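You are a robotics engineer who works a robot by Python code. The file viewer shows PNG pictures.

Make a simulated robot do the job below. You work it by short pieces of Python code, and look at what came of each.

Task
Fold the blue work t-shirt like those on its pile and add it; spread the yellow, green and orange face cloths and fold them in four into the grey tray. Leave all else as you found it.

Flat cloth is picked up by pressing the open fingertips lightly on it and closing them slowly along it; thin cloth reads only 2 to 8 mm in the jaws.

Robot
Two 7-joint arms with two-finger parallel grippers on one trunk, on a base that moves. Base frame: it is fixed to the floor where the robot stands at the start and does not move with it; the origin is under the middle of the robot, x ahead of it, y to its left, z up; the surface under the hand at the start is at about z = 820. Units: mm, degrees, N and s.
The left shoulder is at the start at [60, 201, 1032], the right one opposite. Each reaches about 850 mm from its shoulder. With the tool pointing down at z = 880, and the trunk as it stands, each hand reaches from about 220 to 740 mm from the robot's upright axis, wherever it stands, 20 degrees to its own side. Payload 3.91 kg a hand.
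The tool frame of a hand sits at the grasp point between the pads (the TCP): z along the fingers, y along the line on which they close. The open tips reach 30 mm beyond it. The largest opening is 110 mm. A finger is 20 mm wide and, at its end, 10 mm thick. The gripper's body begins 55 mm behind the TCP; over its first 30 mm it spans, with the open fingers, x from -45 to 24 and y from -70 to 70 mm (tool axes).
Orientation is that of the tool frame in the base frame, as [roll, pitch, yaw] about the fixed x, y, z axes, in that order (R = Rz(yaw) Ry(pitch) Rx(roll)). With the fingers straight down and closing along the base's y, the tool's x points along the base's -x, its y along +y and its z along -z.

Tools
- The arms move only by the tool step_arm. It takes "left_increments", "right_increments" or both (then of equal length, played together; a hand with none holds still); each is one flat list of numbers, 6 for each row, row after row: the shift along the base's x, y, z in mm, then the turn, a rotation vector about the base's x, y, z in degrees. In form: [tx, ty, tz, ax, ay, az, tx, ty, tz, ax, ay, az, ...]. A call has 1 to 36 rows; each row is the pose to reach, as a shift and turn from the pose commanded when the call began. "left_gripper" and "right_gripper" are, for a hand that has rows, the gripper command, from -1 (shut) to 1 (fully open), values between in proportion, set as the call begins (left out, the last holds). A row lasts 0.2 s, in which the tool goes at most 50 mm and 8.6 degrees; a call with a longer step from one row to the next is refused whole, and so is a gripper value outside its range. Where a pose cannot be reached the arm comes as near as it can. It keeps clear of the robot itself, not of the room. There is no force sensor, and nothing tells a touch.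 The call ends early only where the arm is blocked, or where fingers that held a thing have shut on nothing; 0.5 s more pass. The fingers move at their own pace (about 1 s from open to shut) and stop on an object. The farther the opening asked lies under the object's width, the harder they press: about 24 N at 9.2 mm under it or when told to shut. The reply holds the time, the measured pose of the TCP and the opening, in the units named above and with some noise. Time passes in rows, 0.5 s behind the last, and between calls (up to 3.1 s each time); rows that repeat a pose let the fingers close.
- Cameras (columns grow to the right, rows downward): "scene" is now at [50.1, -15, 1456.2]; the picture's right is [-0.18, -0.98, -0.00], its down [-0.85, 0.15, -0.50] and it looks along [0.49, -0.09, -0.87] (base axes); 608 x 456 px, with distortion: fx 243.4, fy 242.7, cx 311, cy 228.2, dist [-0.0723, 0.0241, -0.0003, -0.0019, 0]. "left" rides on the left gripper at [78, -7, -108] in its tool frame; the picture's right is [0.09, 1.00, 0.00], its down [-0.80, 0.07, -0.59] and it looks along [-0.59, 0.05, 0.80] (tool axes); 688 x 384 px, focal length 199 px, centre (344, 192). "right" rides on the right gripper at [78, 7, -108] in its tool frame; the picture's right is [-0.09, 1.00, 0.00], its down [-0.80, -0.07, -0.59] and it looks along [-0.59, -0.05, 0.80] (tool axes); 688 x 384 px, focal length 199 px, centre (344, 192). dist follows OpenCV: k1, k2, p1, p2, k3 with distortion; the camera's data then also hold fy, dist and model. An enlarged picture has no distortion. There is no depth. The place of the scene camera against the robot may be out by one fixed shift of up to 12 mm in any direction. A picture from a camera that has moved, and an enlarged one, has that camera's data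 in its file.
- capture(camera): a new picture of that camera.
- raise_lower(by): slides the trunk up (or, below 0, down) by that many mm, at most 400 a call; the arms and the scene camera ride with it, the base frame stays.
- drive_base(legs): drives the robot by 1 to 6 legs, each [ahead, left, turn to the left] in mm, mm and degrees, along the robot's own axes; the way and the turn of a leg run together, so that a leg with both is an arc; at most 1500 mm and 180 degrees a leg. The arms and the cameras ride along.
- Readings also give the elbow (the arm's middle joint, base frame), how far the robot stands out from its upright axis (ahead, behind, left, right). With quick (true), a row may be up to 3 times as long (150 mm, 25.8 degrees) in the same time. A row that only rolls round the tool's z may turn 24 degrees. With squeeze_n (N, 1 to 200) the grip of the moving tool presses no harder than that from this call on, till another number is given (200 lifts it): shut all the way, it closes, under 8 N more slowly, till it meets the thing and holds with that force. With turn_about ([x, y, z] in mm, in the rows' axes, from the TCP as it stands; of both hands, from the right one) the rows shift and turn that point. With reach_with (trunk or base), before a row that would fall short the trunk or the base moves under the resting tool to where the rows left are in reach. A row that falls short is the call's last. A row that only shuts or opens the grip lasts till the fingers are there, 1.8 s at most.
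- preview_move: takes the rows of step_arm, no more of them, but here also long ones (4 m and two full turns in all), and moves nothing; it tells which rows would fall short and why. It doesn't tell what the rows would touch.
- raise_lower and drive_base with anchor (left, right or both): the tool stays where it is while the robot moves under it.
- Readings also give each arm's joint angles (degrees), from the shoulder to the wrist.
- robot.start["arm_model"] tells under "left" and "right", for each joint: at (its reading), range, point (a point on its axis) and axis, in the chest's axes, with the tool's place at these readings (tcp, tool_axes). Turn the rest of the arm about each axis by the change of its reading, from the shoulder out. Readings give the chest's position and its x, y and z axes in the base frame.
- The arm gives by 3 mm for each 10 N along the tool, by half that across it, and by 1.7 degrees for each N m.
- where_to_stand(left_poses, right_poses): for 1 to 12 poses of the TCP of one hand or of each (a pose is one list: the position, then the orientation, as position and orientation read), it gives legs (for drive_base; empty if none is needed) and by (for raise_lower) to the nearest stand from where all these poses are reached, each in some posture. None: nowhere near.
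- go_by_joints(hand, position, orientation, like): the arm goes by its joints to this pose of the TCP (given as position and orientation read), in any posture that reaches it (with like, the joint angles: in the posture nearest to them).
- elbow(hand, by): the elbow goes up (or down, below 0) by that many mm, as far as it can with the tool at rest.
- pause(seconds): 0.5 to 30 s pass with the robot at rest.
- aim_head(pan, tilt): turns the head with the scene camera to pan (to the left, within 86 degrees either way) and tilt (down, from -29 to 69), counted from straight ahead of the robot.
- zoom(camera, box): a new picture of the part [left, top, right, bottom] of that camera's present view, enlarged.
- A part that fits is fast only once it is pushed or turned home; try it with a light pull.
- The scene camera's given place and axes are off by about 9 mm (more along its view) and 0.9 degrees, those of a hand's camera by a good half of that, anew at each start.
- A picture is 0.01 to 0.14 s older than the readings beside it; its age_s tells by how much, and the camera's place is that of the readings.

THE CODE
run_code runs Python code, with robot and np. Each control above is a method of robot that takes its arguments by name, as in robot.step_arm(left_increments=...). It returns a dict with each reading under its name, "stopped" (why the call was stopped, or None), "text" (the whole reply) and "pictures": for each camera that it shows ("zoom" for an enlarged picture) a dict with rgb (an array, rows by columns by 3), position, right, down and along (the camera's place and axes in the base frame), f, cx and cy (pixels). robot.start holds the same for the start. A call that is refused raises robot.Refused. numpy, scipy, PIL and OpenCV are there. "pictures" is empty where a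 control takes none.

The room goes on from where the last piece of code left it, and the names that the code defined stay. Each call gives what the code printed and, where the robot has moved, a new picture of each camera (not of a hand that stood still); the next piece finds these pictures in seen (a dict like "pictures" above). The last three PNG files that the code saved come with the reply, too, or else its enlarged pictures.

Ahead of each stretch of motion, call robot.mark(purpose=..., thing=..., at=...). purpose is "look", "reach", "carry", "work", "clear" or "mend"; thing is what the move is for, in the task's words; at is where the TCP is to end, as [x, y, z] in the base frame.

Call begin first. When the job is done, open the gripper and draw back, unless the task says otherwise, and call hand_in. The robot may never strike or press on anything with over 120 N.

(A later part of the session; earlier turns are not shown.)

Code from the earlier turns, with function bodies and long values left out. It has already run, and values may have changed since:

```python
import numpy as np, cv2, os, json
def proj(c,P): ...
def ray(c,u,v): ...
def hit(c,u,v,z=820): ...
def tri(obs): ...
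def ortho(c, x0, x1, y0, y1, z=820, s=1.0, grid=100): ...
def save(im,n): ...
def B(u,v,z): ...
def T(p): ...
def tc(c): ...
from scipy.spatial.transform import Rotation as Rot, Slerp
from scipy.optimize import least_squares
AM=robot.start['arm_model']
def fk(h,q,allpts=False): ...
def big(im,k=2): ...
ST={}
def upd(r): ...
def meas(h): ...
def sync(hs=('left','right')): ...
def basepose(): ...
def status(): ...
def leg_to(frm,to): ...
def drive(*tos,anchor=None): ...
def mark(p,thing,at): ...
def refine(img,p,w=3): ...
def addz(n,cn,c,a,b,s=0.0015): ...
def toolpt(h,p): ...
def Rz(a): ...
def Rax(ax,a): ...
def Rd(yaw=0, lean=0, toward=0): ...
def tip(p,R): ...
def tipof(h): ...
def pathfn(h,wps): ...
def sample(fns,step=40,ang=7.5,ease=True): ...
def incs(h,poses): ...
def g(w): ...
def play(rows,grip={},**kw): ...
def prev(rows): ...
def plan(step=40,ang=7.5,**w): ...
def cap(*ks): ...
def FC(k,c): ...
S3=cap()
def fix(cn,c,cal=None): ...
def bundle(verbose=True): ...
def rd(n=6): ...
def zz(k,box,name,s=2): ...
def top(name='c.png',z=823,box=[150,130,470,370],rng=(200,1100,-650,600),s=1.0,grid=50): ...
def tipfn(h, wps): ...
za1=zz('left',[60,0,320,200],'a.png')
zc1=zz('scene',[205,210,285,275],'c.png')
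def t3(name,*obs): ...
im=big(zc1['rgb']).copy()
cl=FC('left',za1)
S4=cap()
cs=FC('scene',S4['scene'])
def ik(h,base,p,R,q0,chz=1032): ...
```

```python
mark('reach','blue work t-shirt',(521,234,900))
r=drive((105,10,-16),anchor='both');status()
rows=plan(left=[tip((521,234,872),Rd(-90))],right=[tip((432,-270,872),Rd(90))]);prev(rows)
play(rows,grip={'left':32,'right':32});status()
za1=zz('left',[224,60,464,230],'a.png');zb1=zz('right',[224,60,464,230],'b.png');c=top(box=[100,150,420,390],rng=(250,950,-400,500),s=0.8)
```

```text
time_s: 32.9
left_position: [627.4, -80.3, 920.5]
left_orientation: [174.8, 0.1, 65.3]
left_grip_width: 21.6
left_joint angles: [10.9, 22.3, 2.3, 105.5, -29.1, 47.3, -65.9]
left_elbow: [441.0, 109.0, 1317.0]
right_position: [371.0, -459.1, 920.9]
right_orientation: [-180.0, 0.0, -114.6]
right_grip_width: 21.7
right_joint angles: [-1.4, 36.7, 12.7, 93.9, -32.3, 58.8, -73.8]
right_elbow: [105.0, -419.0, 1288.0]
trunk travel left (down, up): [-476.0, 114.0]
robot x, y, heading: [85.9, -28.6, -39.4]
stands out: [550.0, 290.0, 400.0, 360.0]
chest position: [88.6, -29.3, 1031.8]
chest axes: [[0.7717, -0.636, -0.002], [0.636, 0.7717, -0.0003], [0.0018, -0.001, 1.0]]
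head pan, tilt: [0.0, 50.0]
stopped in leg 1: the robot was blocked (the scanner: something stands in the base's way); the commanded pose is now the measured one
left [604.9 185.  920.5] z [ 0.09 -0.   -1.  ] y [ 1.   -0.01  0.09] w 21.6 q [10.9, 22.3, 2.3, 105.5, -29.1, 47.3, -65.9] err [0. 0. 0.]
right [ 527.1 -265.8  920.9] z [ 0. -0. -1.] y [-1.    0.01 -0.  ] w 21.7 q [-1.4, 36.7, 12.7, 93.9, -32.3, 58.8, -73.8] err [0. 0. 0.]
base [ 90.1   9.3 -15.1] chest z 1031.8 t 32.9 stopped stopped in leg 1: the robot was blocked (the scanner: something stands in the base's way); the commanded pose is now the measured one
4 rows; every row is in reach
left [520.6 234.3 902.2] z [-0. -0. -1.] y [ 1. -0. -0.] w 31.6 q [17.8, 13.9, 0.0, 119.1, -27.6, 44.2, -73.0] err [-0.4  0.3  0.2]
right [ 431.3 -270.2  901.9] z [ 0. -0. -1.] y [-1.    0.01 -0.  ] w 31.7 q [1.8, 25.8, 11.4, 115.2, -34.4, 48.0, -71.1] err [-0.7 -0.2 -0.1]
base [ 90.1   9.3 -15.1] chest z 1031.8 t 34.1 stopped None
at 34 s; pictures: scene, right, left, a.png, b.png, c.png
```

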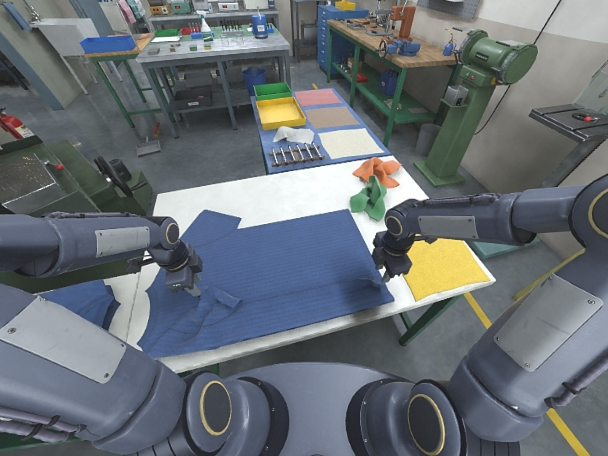

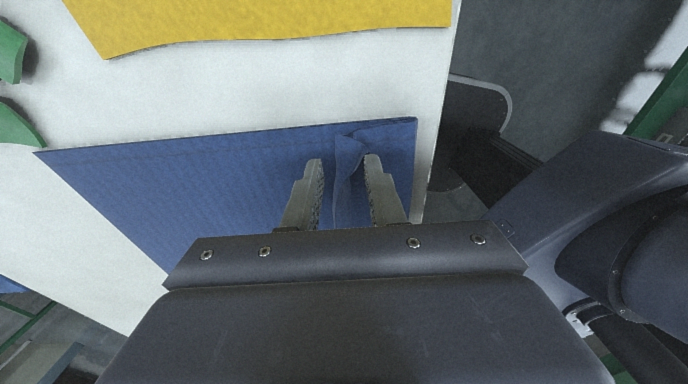

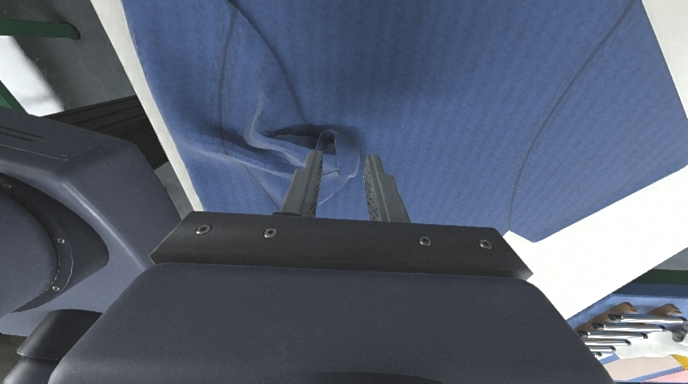

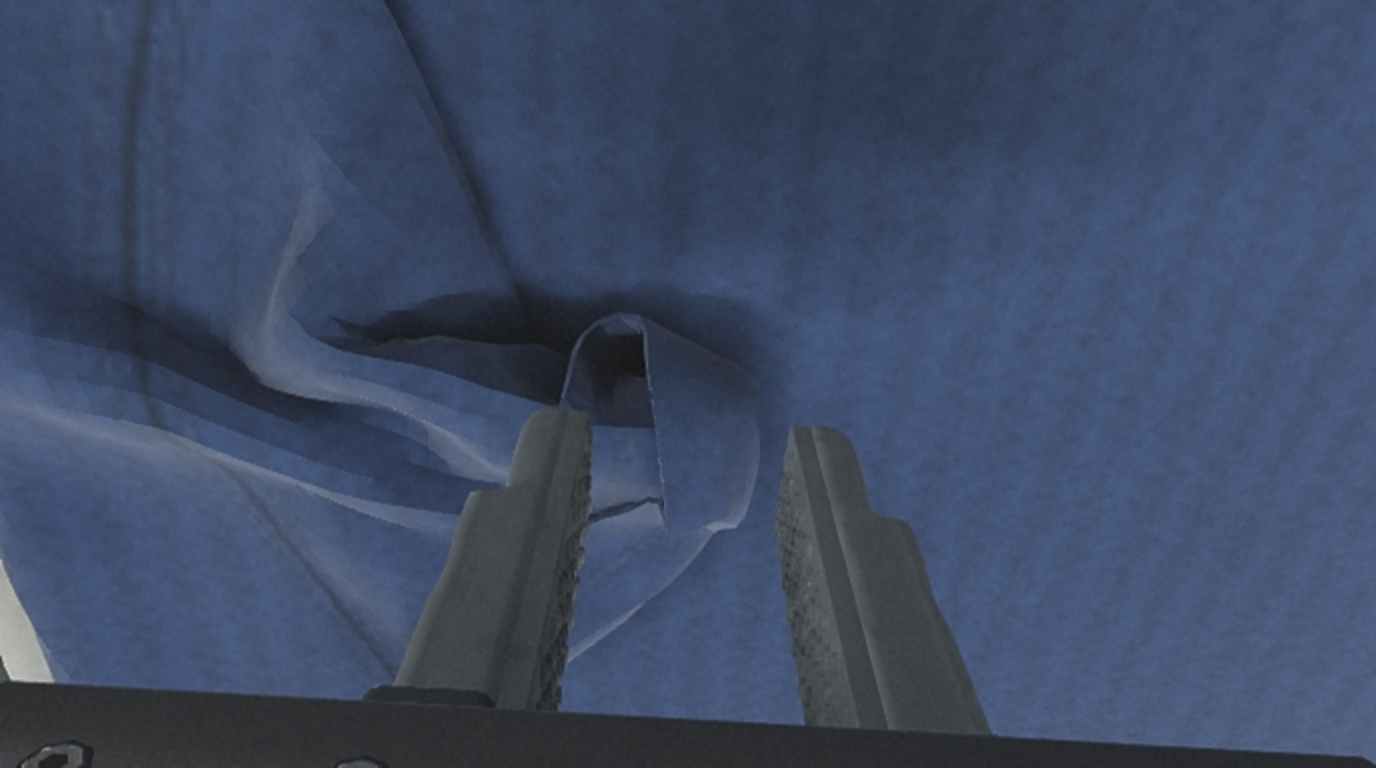

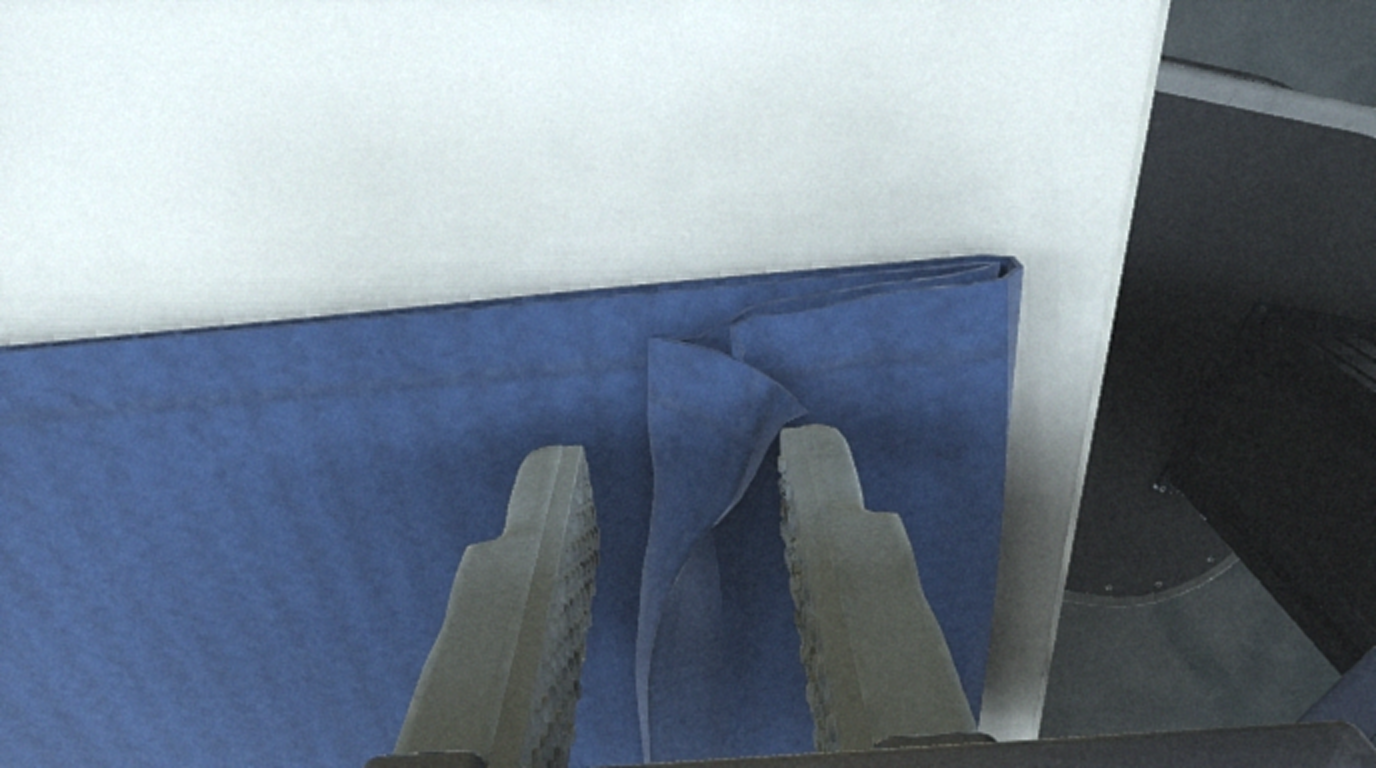

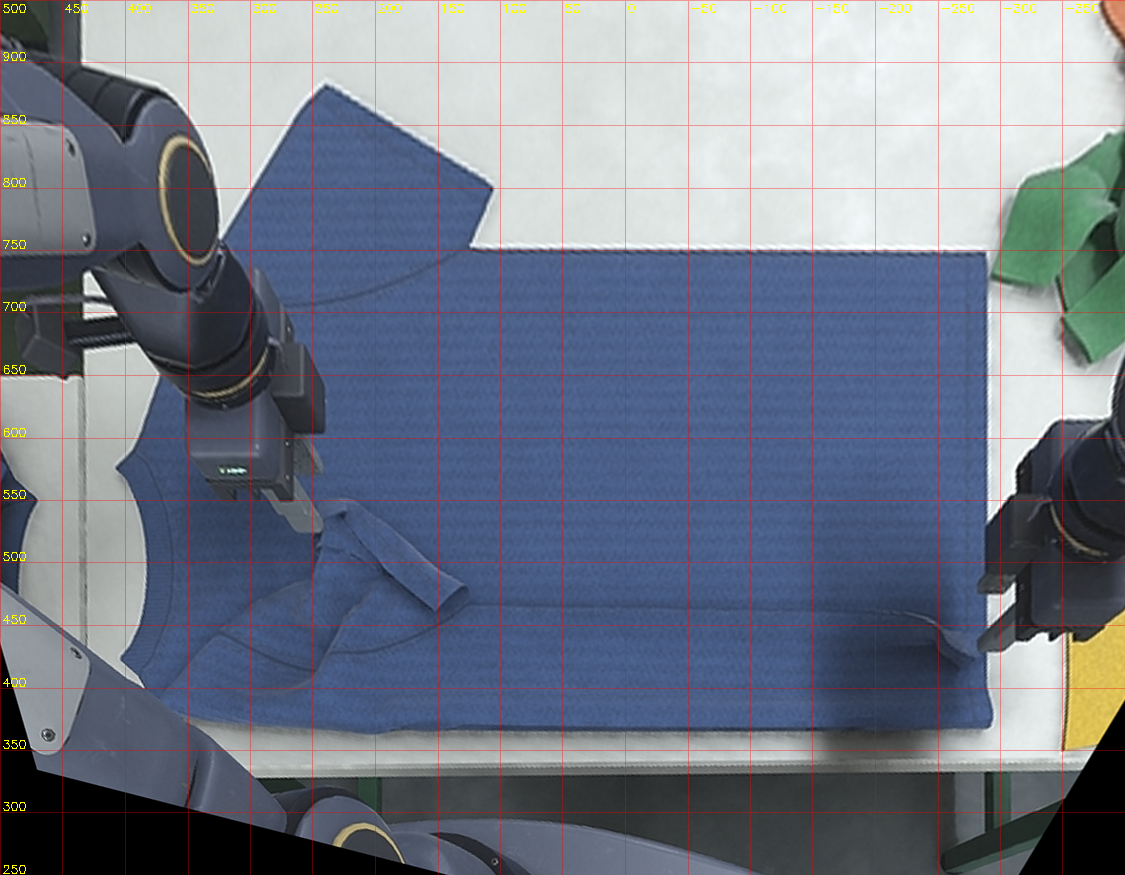

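```python
t3('corner',('right',zb1,808,413),('right',S4['right'],937,254))
t3('loop',('right',zb1,650,338),('right',S4['right'],875,227))
t3('fold',('right',zb1,1020,262),('right',S4['right'],1038,198))
t3('tip',('left',za1,640,318),('left',S4['left'],428,105))
mark('mend','blue work t-shirt',(514,238,861))
rows=plan(step=20,left=[tip((514,238,860),Rd(-90)),tip((514,238,831),Rd(-90))],right=[tip((424,-268,860),Rd(90)),tip((424,-268,831),Rd(90))])
play(rows,grip={'left':46,'right':36});status()
zz('left',[224,60,464,230],'a.png',1);zz('right',[224,60,464,230],'b.png',1)
```

```text
corner [ 407. -266.  834.] [1.7 1.7]
loop [ 438. -282.  829.] [0.3 0.3]
fold [ 364. -288.  827.] [0.5 0.5]
tip [510. 248. 833.] [0.2 0.2]
left [513.8 238.6 861.6] z [-0.01 -0.   -1.  ] y [ 1.   -0.   -0.01] w 45.6 q [19.1, 19.1, -2.2, 121.7, -31.1, 36.1, -71.1] err [-0.2  0.6  0.6]
right [ 423.2 -268.2  861. ] z [-0. -0. -1.] y [-1. -0.  0.] w 35.8 q [1.7, 30.6, 8.5, 118.2, -39.2, 40.6, -67.5] err [-0.8 -0.2  0. ]
base [ 90.1   9.3 -15.1] chest z 1031.8 t 35.4 stopped None
at 35 s; pictures: scene, right, left, a.png, b.png
```

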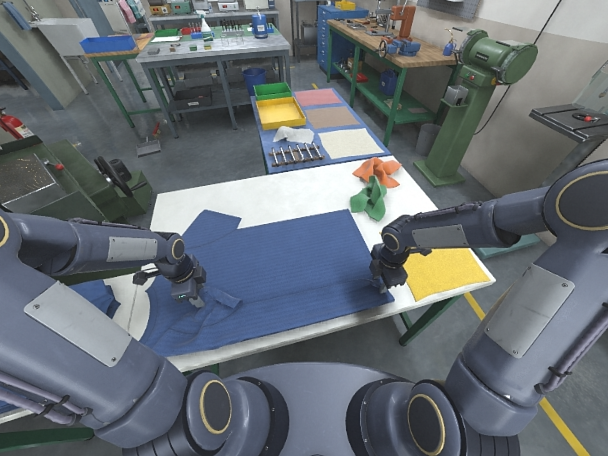

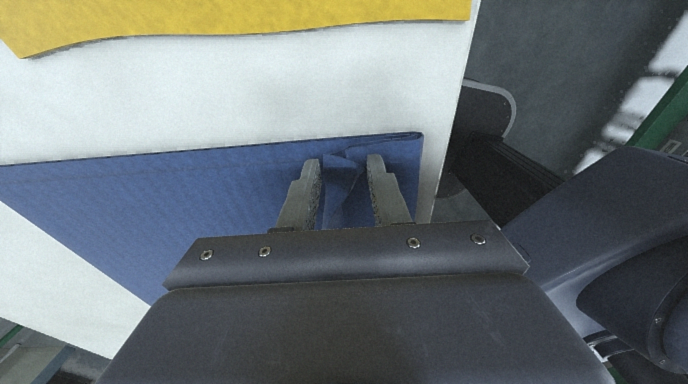

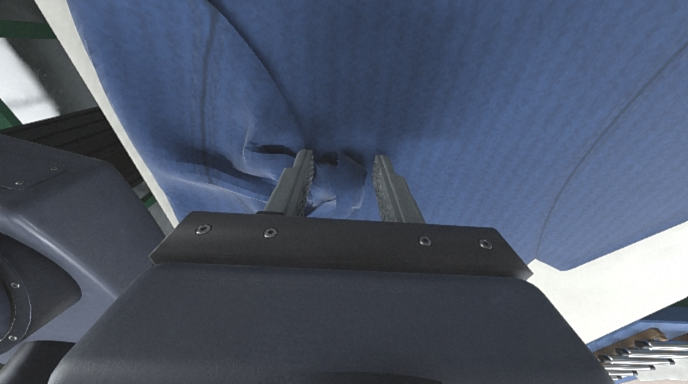

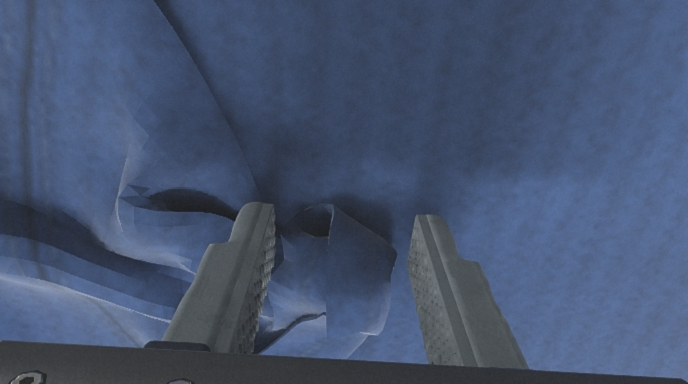

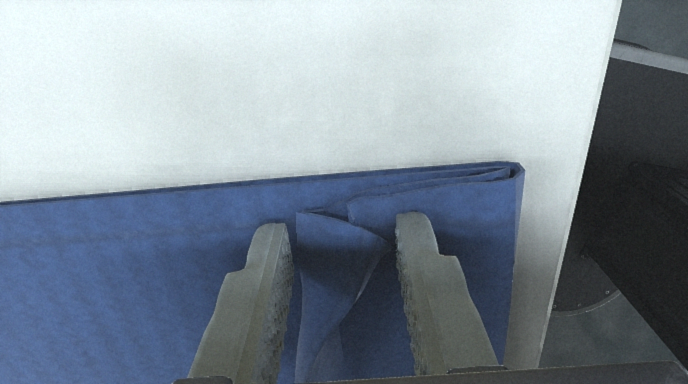

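```python
mark('mend','blue work t-shirt',(590,240,862))
n=7
rr=plan(step=16,right=tipfn('right',[((426,-269,827),Rd(90)),((455,-270,827),Rd(90)),((492,-270,826),Rd(90))]))['right']
rows={'left':[tip((514,238,829),Rd(-90))]*len(rr),'right':rr}
play(rows,grip={'left':0},squeeze_n=20);status()
Lw=[((530,239,848),Rd(-90,15)),((552,240,846),Rd(-90,35)),((566,241,838),Rd(-90,50))]
Rw=[((520,-270,850),Rd(90)),((580,-270,880),Rd(90)),((660,-270,885),Rd(90))]
rows=plan(step=35,ang=7.5,left=tipfn('left',Lw),right=tipfn('right',Rw))
play(rows,grip={'right':28});status()
zz('left',[180,40,480,230],'a.png');c=top(box=[100,150,420,390],rng=(250,950,-400,500),s=0.8)
```

```text
left [514.1 238.3 859. ] z [-0.  0. -1.] y [ 1.  0. -0.] w 4.8 q [18.7, 19.5, -2.6, 121.8, -32.0, 35.7, -70.1] err [0.1 0.3 0. ]
right [ 491.9 -269.8  856.1] z [-0. -0. -1.] y [-1. -0.  0.] w 35.8 q [0.9, 39.2, 9.7, 103.7, -37.2, 46.6, -70.5] err [-0.1  0.2  0.1]
base [ 90.1   9.3 -15.1] chest z 1031.8 t 37.0 stopped None
left [589.2 241.3 857.4] z [-0.77 -0.   -0.64] y [ 0.64  0.   -0.77] w 4.1 q [20.6, 55.7, -0.8, 65.7, -17.2, 103.0, -84.1] err [0.2 0.3 0.1]
right [ 660.1 -269.5  914.5] z [-0.01 -0.   -1.  ] y [-1.   -0.    0.01] w 27.8 q [-4.9, 58.0, 13.0, 56.3, -31.9, 73.9, -82.0] err [ 0.1  0.5 -0.5]
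base [ 90.1   9.3 -15.1] chest z 1031.8 t 39.1 stopped None
at 39 s; pictures: scene, right, left, a.png, c.png
```

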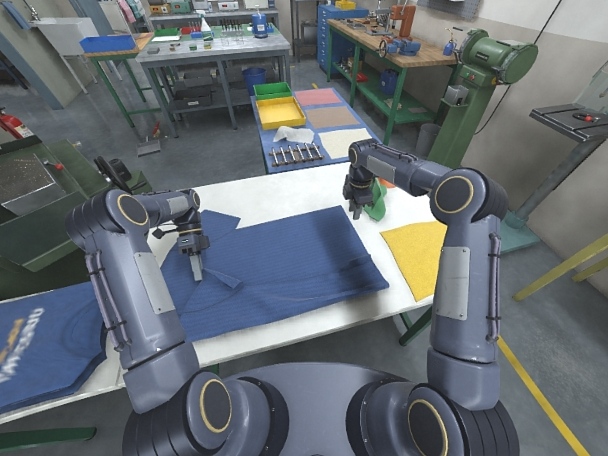

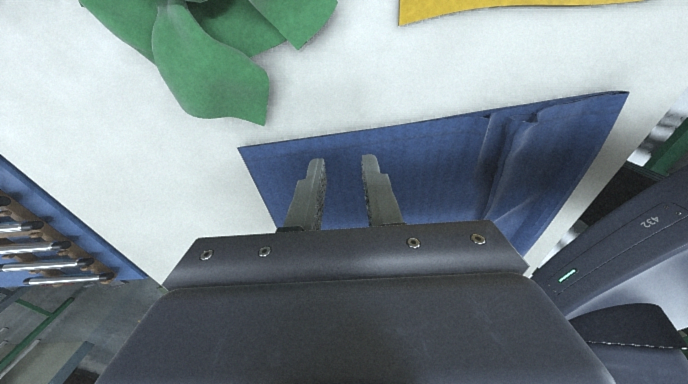

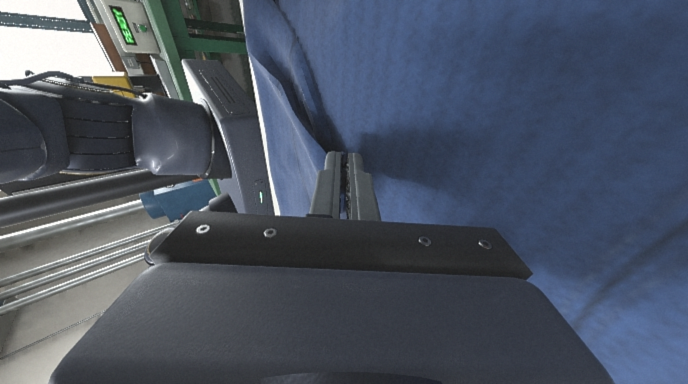

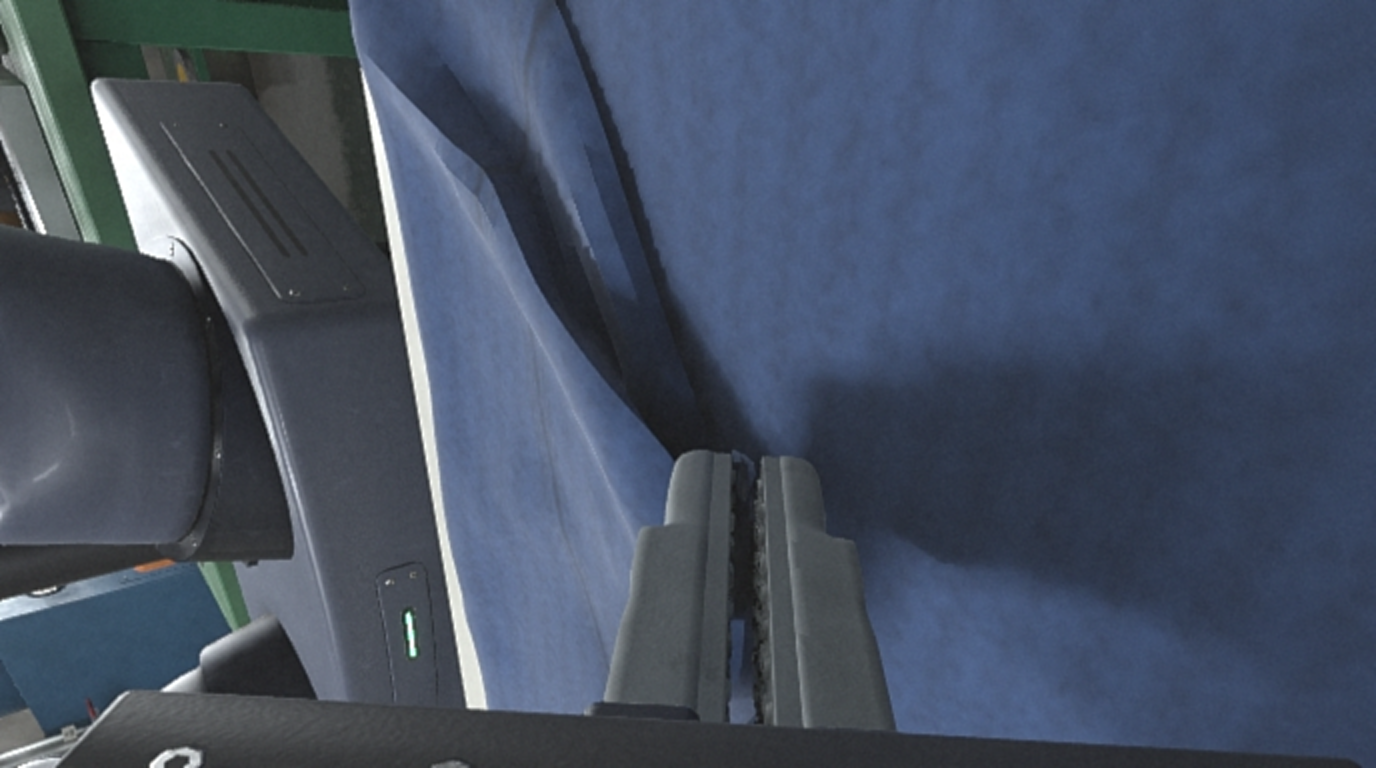

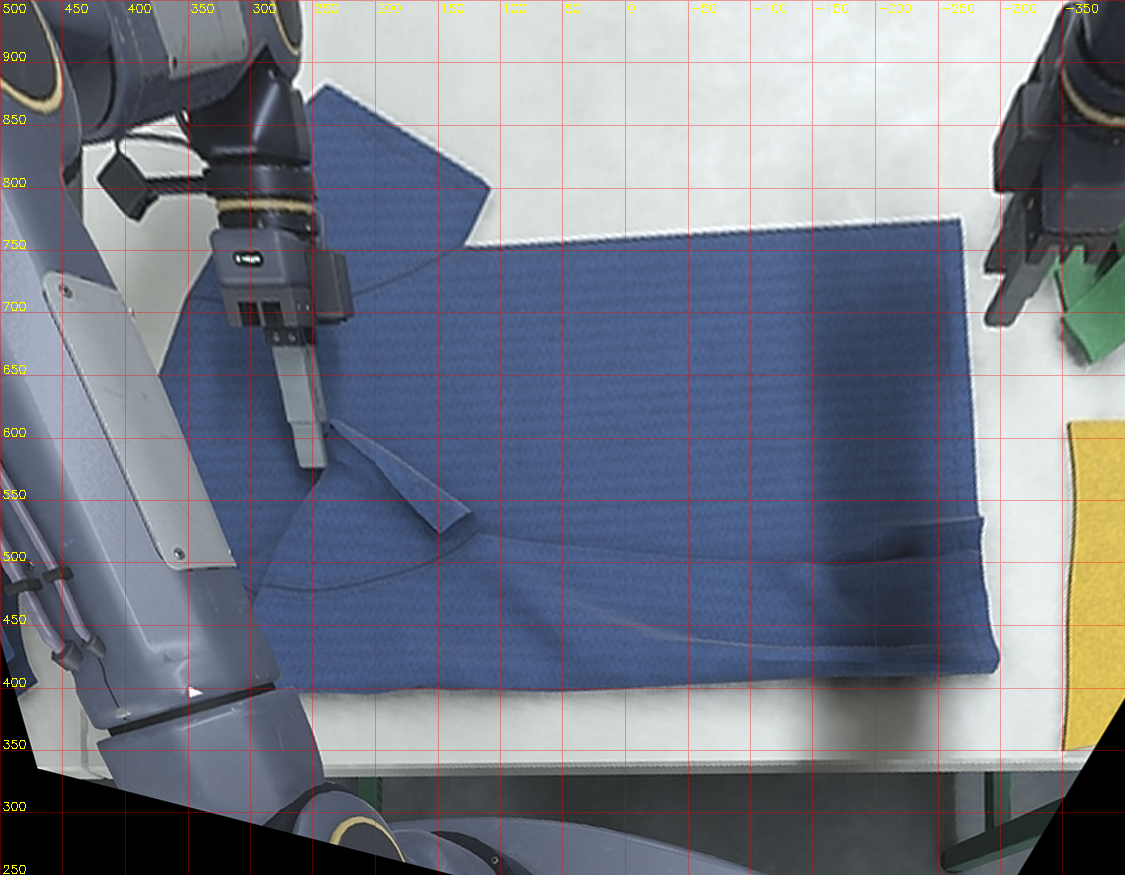

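```python
zb1=zz('right',[420,70,650,240],'a.png');zc1=zz('scene',[170,240,400,360],'b.png');zz('left',[200,0,400,120],'c.png',1)
cr=FC('right',cap('right')['right'])
for n,(a,b) in dict(hemF=(238,148),fold=(628,92),corner=(535,112)).items(): print(n,hit(cr,a,b,824).round(0))
```

```text
hemF [ 771. -269.  824.]
fold [ 402. -291.  824.]
corner [ 477. -280.  824.]
at 39 s; pictures: a.png, b.png, c.png
```

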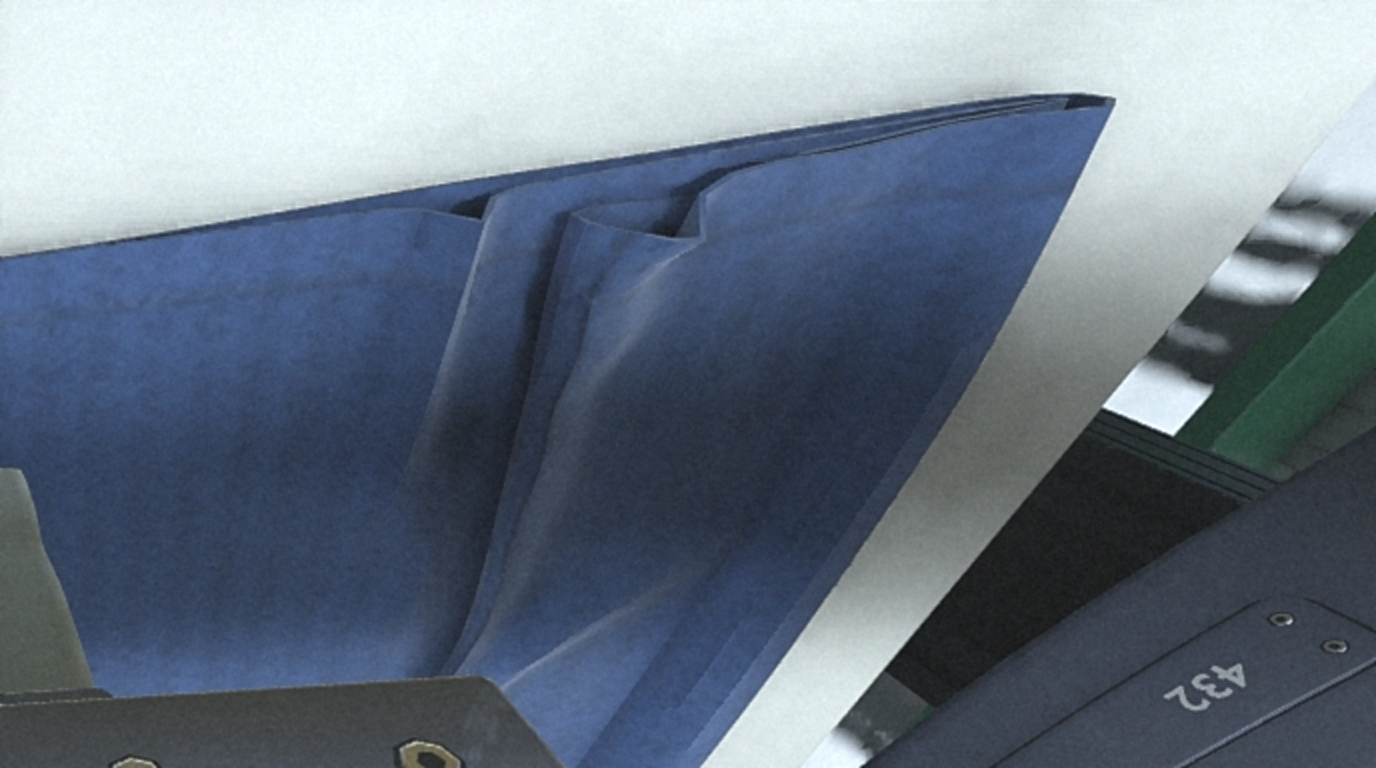

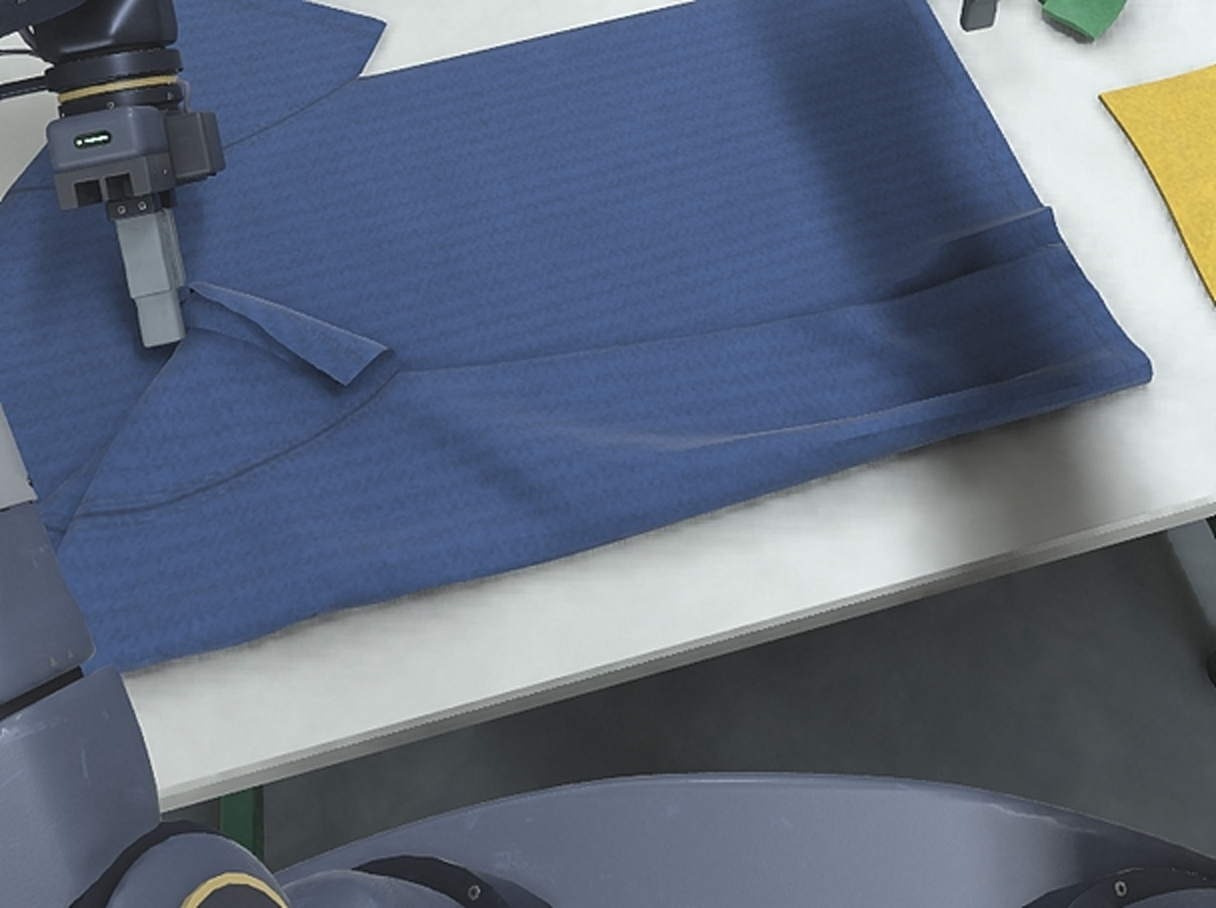

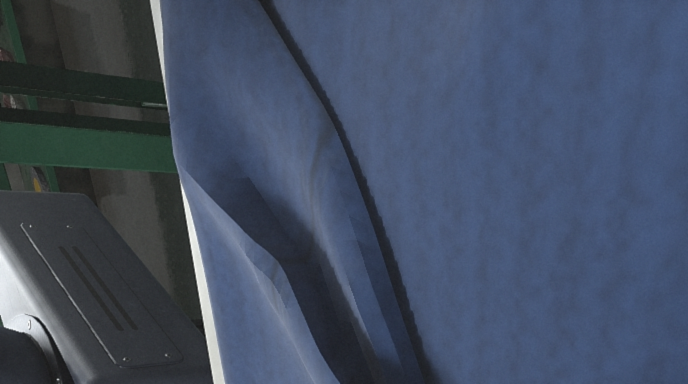

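```python
mark('mend','blue work t-shirt',(392,-272,854))
rows=plan(step=45,right=[tip((470,-268,870),Rd(90)),tip((434,-268,845),Rd(90)),tip((434,-268,824),Rd(90))])
play(rows);status()
Lw=[((520,240,890),Rd(-90,42)),((440,240,945),Rd(-90,32)),((352,240,958),Rd(-90,22))]
Rw=[((418,-269,824),Rd(90)),((403,-270,824),Rd(90)),((394,-270,824),Rd(90))]
rows=plan(step=28,left=tipfn('left',Lw),right=tipfn('right',Rw));prev(rows)
play(rows);status()
c=top(box=[100,150,420,390],rng=(250,950,-400,500),s=0.8);save(big(c['rgb']),'b.png')
```

```text
left [588.9 240.8 857.4] z [-0.76 -0.   -0.64] y [ 0.64  0.   -0.76] w 4.1 q [20.5, 55.8, -0.7, 65.7, -17.2, 102.9, -84.0] err [-0.1 -0.2  0.1]
right [ 433.6 -267.7  855.3] z [-0. -0. -1.] y [-1. -0.  0.] w 27.7 q [1.3, 32.6, 8.1, 116.3, -39.4, 40.6, -67.4] err [-0.4  0.3  1.3]
base [ 90.1   9.3 -15.1] chest z 1031.9 t 41.3 stopped None
11 rows; every row is in reach
left [363.  239.7 986.2] z [-0.38 -0.   -0.93] y [ 0.93  0.   -0.38] w 4.0 q [16.7, -7.5, 2.2, 128.6, -18.2, 77.6, -78.7] err [-0.2 -0.3  0.4]
right [ 394.4 -269.6  855.3] z [-0.  0. -1.] y [-1. -0.  0.] w 27.7 q [2.2, 28.2, 7.0, 123.8, -40.9, 37.1, -66.3] err [0.4 0.4 1.3]
base [ 90.1   9.3 -15.1] chest z 1031.7 t 44.0 stopped None
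at 44 s; pictures: scene, right, left, c.png, b.png
```

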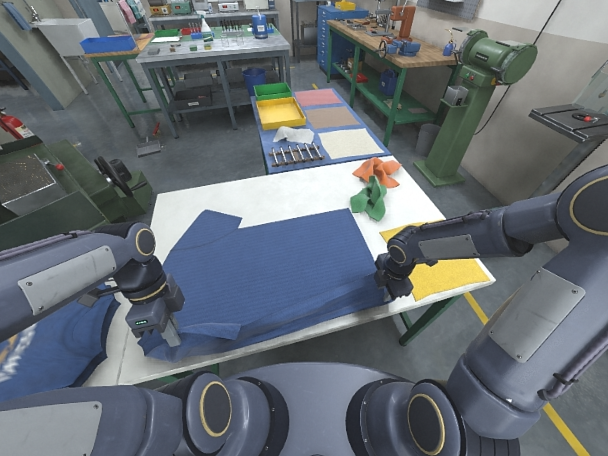

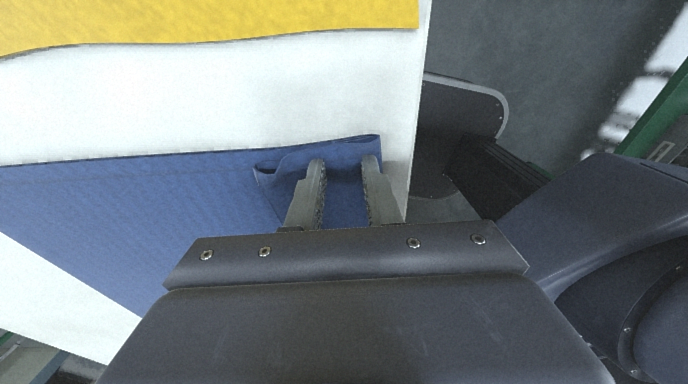

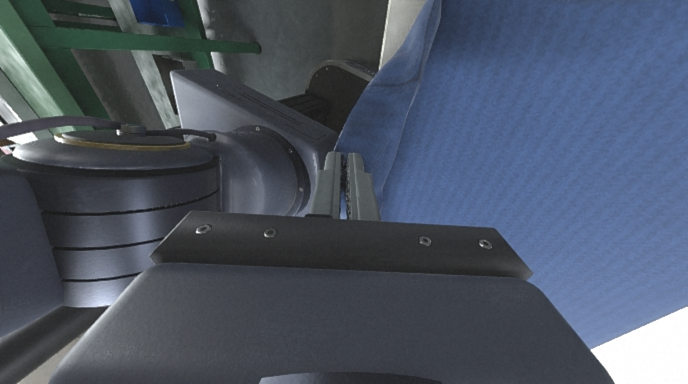

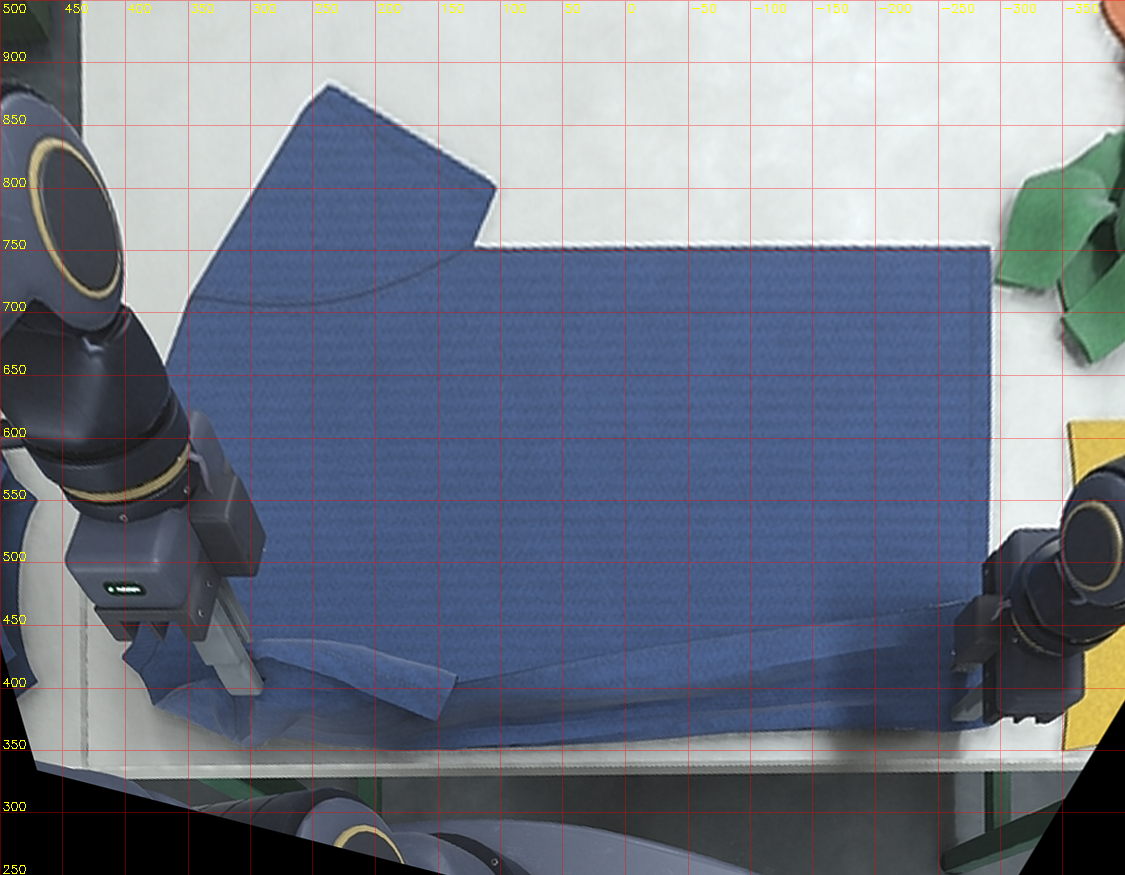

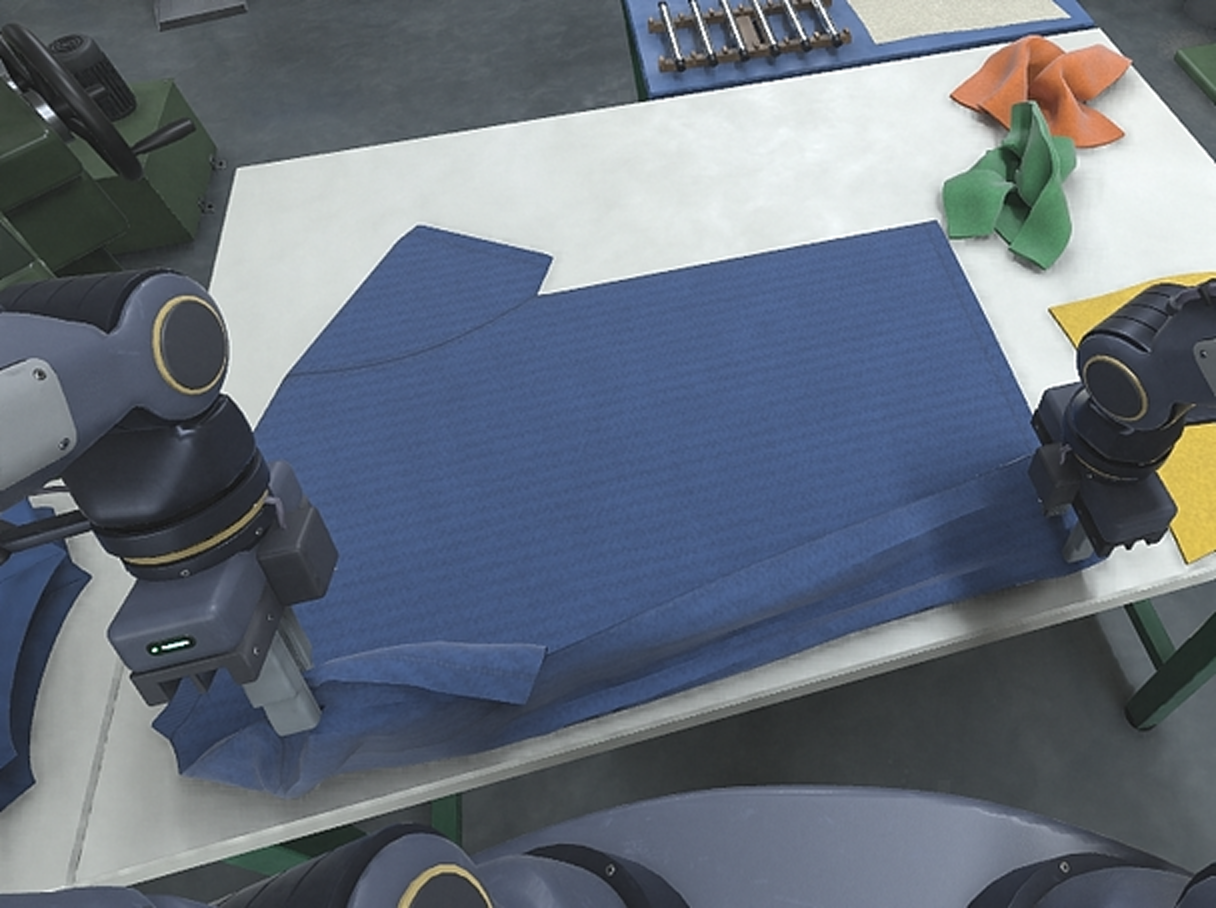

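```python
mark('mend','blue work t-shirt',(526,240,858))
Lw=[((412,240,950),Rd(-90,32)),((470,240,905),Rd(-90,44)),((502,240,840),Rd(-90,55))]
rows=plan(step=28,left=tipfn('left',Lw))
play(rows);status()
c=top(box=[100,150,420,390],rng=(250,950,-400,500),s=0.8);save(big(c['rgb']),'b.png')
```

```text
left [526.  240.3 856.6] z [-0.82 -0.   -0.57] y [ 0.57 -0.   -0.82] w 4.0 q [21.3, 50.8, -1.4, 80.4, -16.4, 98.3, -82.4] err [-0.5  0.3 -0.6]
right [ 394.  -269.8  855.1] z [-0. -0. -1.] y [-1. -0.  0.] w 27.7 q [2.2, 28.0, 7.0, 124.0, -41.0, 37.0, -66.2] err [0.  0.2 1.1]
base [ 90.1   9.3 -15.1] chest z 1031.8 t 46.5 stopped None
at 46 s; pictures: scene, left, c.png, b.png
```

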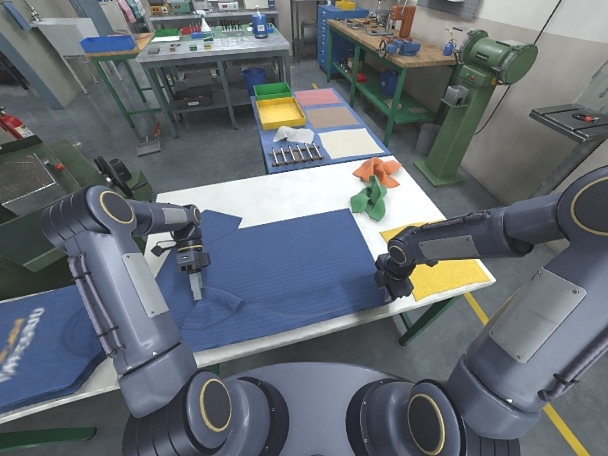

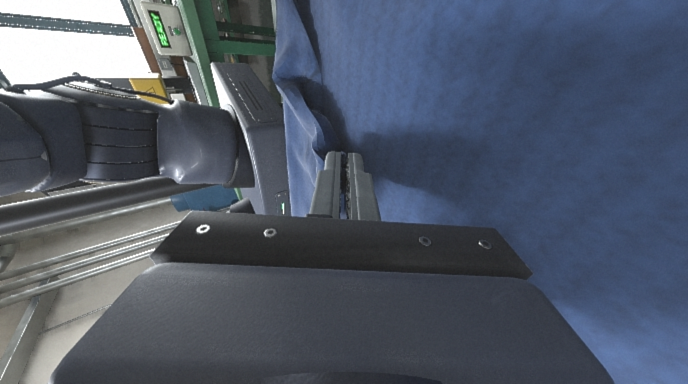

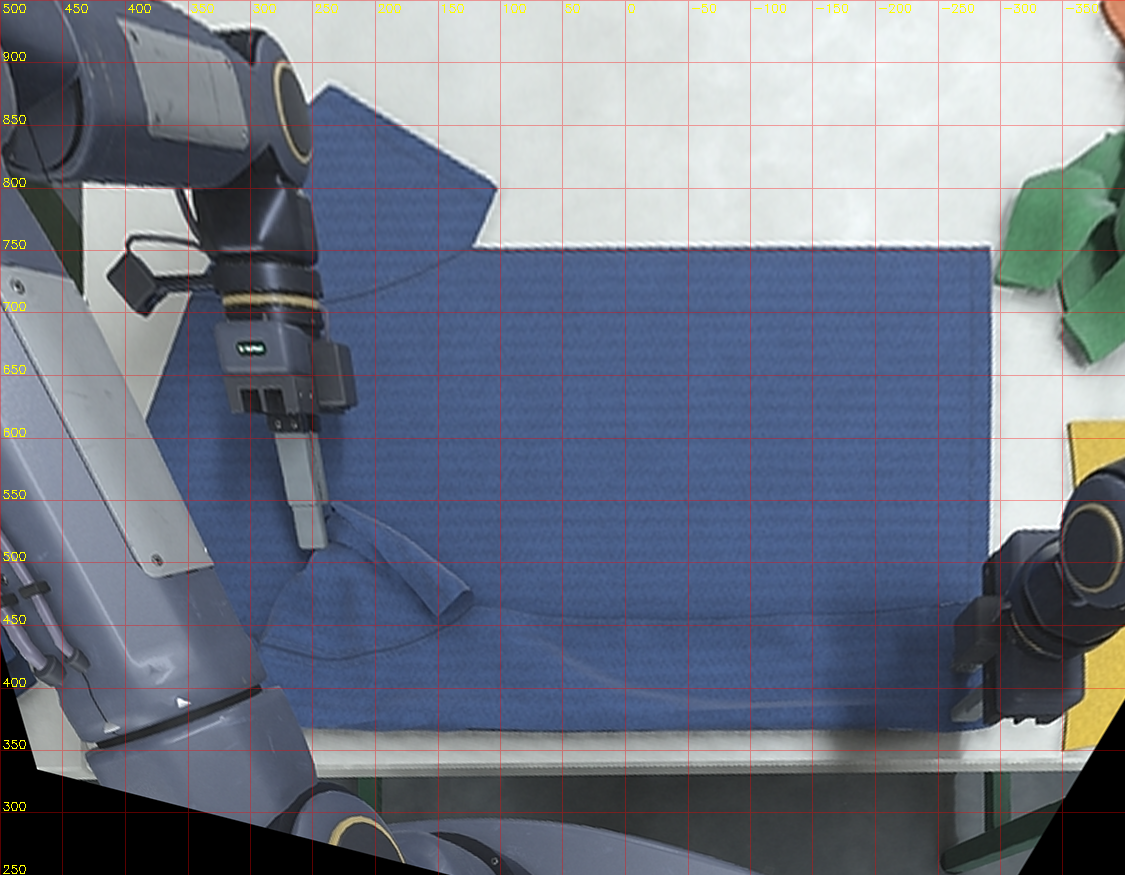

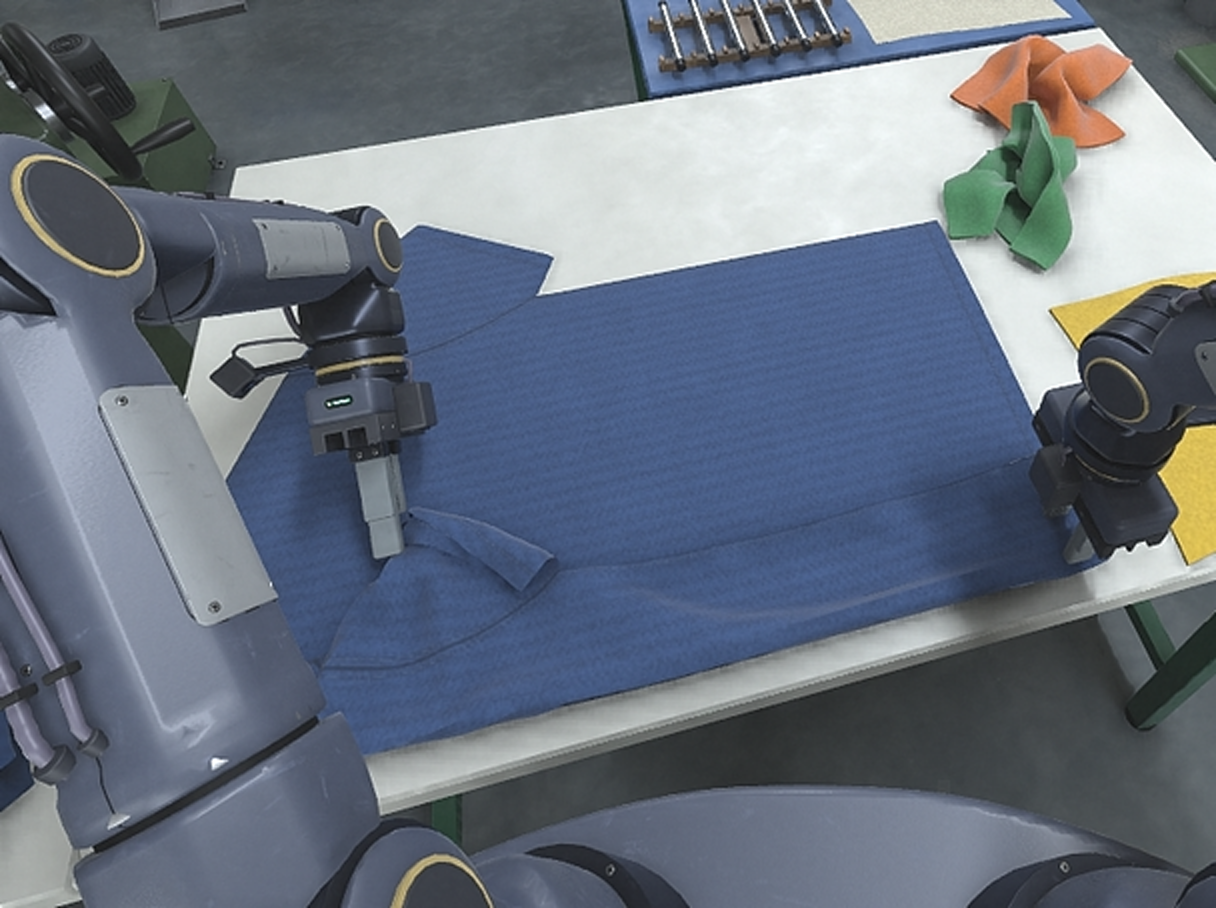

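```python
ch=np.array(ST['chest position']);CA=np.array(ST['chest axes']).T
for h in('left','right'): print(h,'shoulder',T(ch+CA@np.array(AM[h]['point'][1])).round(1))
for u in (840,846,850):
    prev({'left':[tip((u,232,822),Rd(-78))]})
prev({'right':[tip((731,-272,822),Rd(90))]})
```

```text
left shoulder [ 202.1  189.8 1031.8]
right shoulder [  96.5 -198.9 1032.3]
1 rows; every row is in reach
1 rows; every row is in reach
1 rows; every row is in reach
1 rows; every row is in reach
at 47 s; pictures: scene
```

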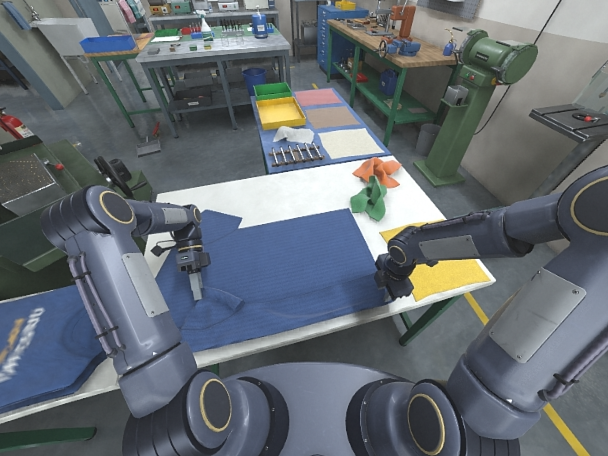

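```python
mark('clear','blue work t-shirt',(600,238,910))
RL=Rd(-82,1,180);RR=Rd(90)
Lw=[((505,240,847),Rd(-90,55)),((545,240,872),Rd(-90,48)),((680,237,890),Rd(-87,20)),((843,232,862),RL)]
Rw=[((396,-270,845),RR),((450,-270,875),RR),((590,-272,885),RR),((731,-274,862),RR)]
rows=plan(step=45,ang=8,left=tipfn('left',Lw),right=tipfn('right',Rw))
rows={h:[rows[h][0]]+rows[h] for h in rows}
mark('reach','blue work t-shirt',(843,232,892))
play(rows,grip={'left':26,'right':26});status()
c=top(box=[100,150,420,390],rng=(250,950,-400,500),s=0.8)
S5=cap()
save(ortho(FC('left',S5['left']),740,920,130,330,z=823,s=.3,grid=20),'a.png');save(ortho(FC('right',S5['right']),660,800,-340,-200,z=823,s=.3,grid=20),'b.png')
```

```text
left [842.2 231.8 892.5] z [ 0.02 -0.   -1.  ] y [0.99 0.14 0.02] w 26.0 q [16.2, 67.4, 0.9, 21.6, -20.1, 84.3, -82.2] err [-0.3 -0.2  0.5]
right [ 731.7 -274.2  892.1] z [-0. -0. -1.] y [-1. -0.  0.] w 24.8 q [-8.2, 78.1, 12.0, 19.3, -31.5, 87.5, -91.5] err [ 0.7 -0.2  0.1]
base [ 90.1   9.3 -15.1] chest z 1031.8 t 49.9 stopped None
at 50 s; pictures: scene, right, left, c.png, a.png, b.png
```

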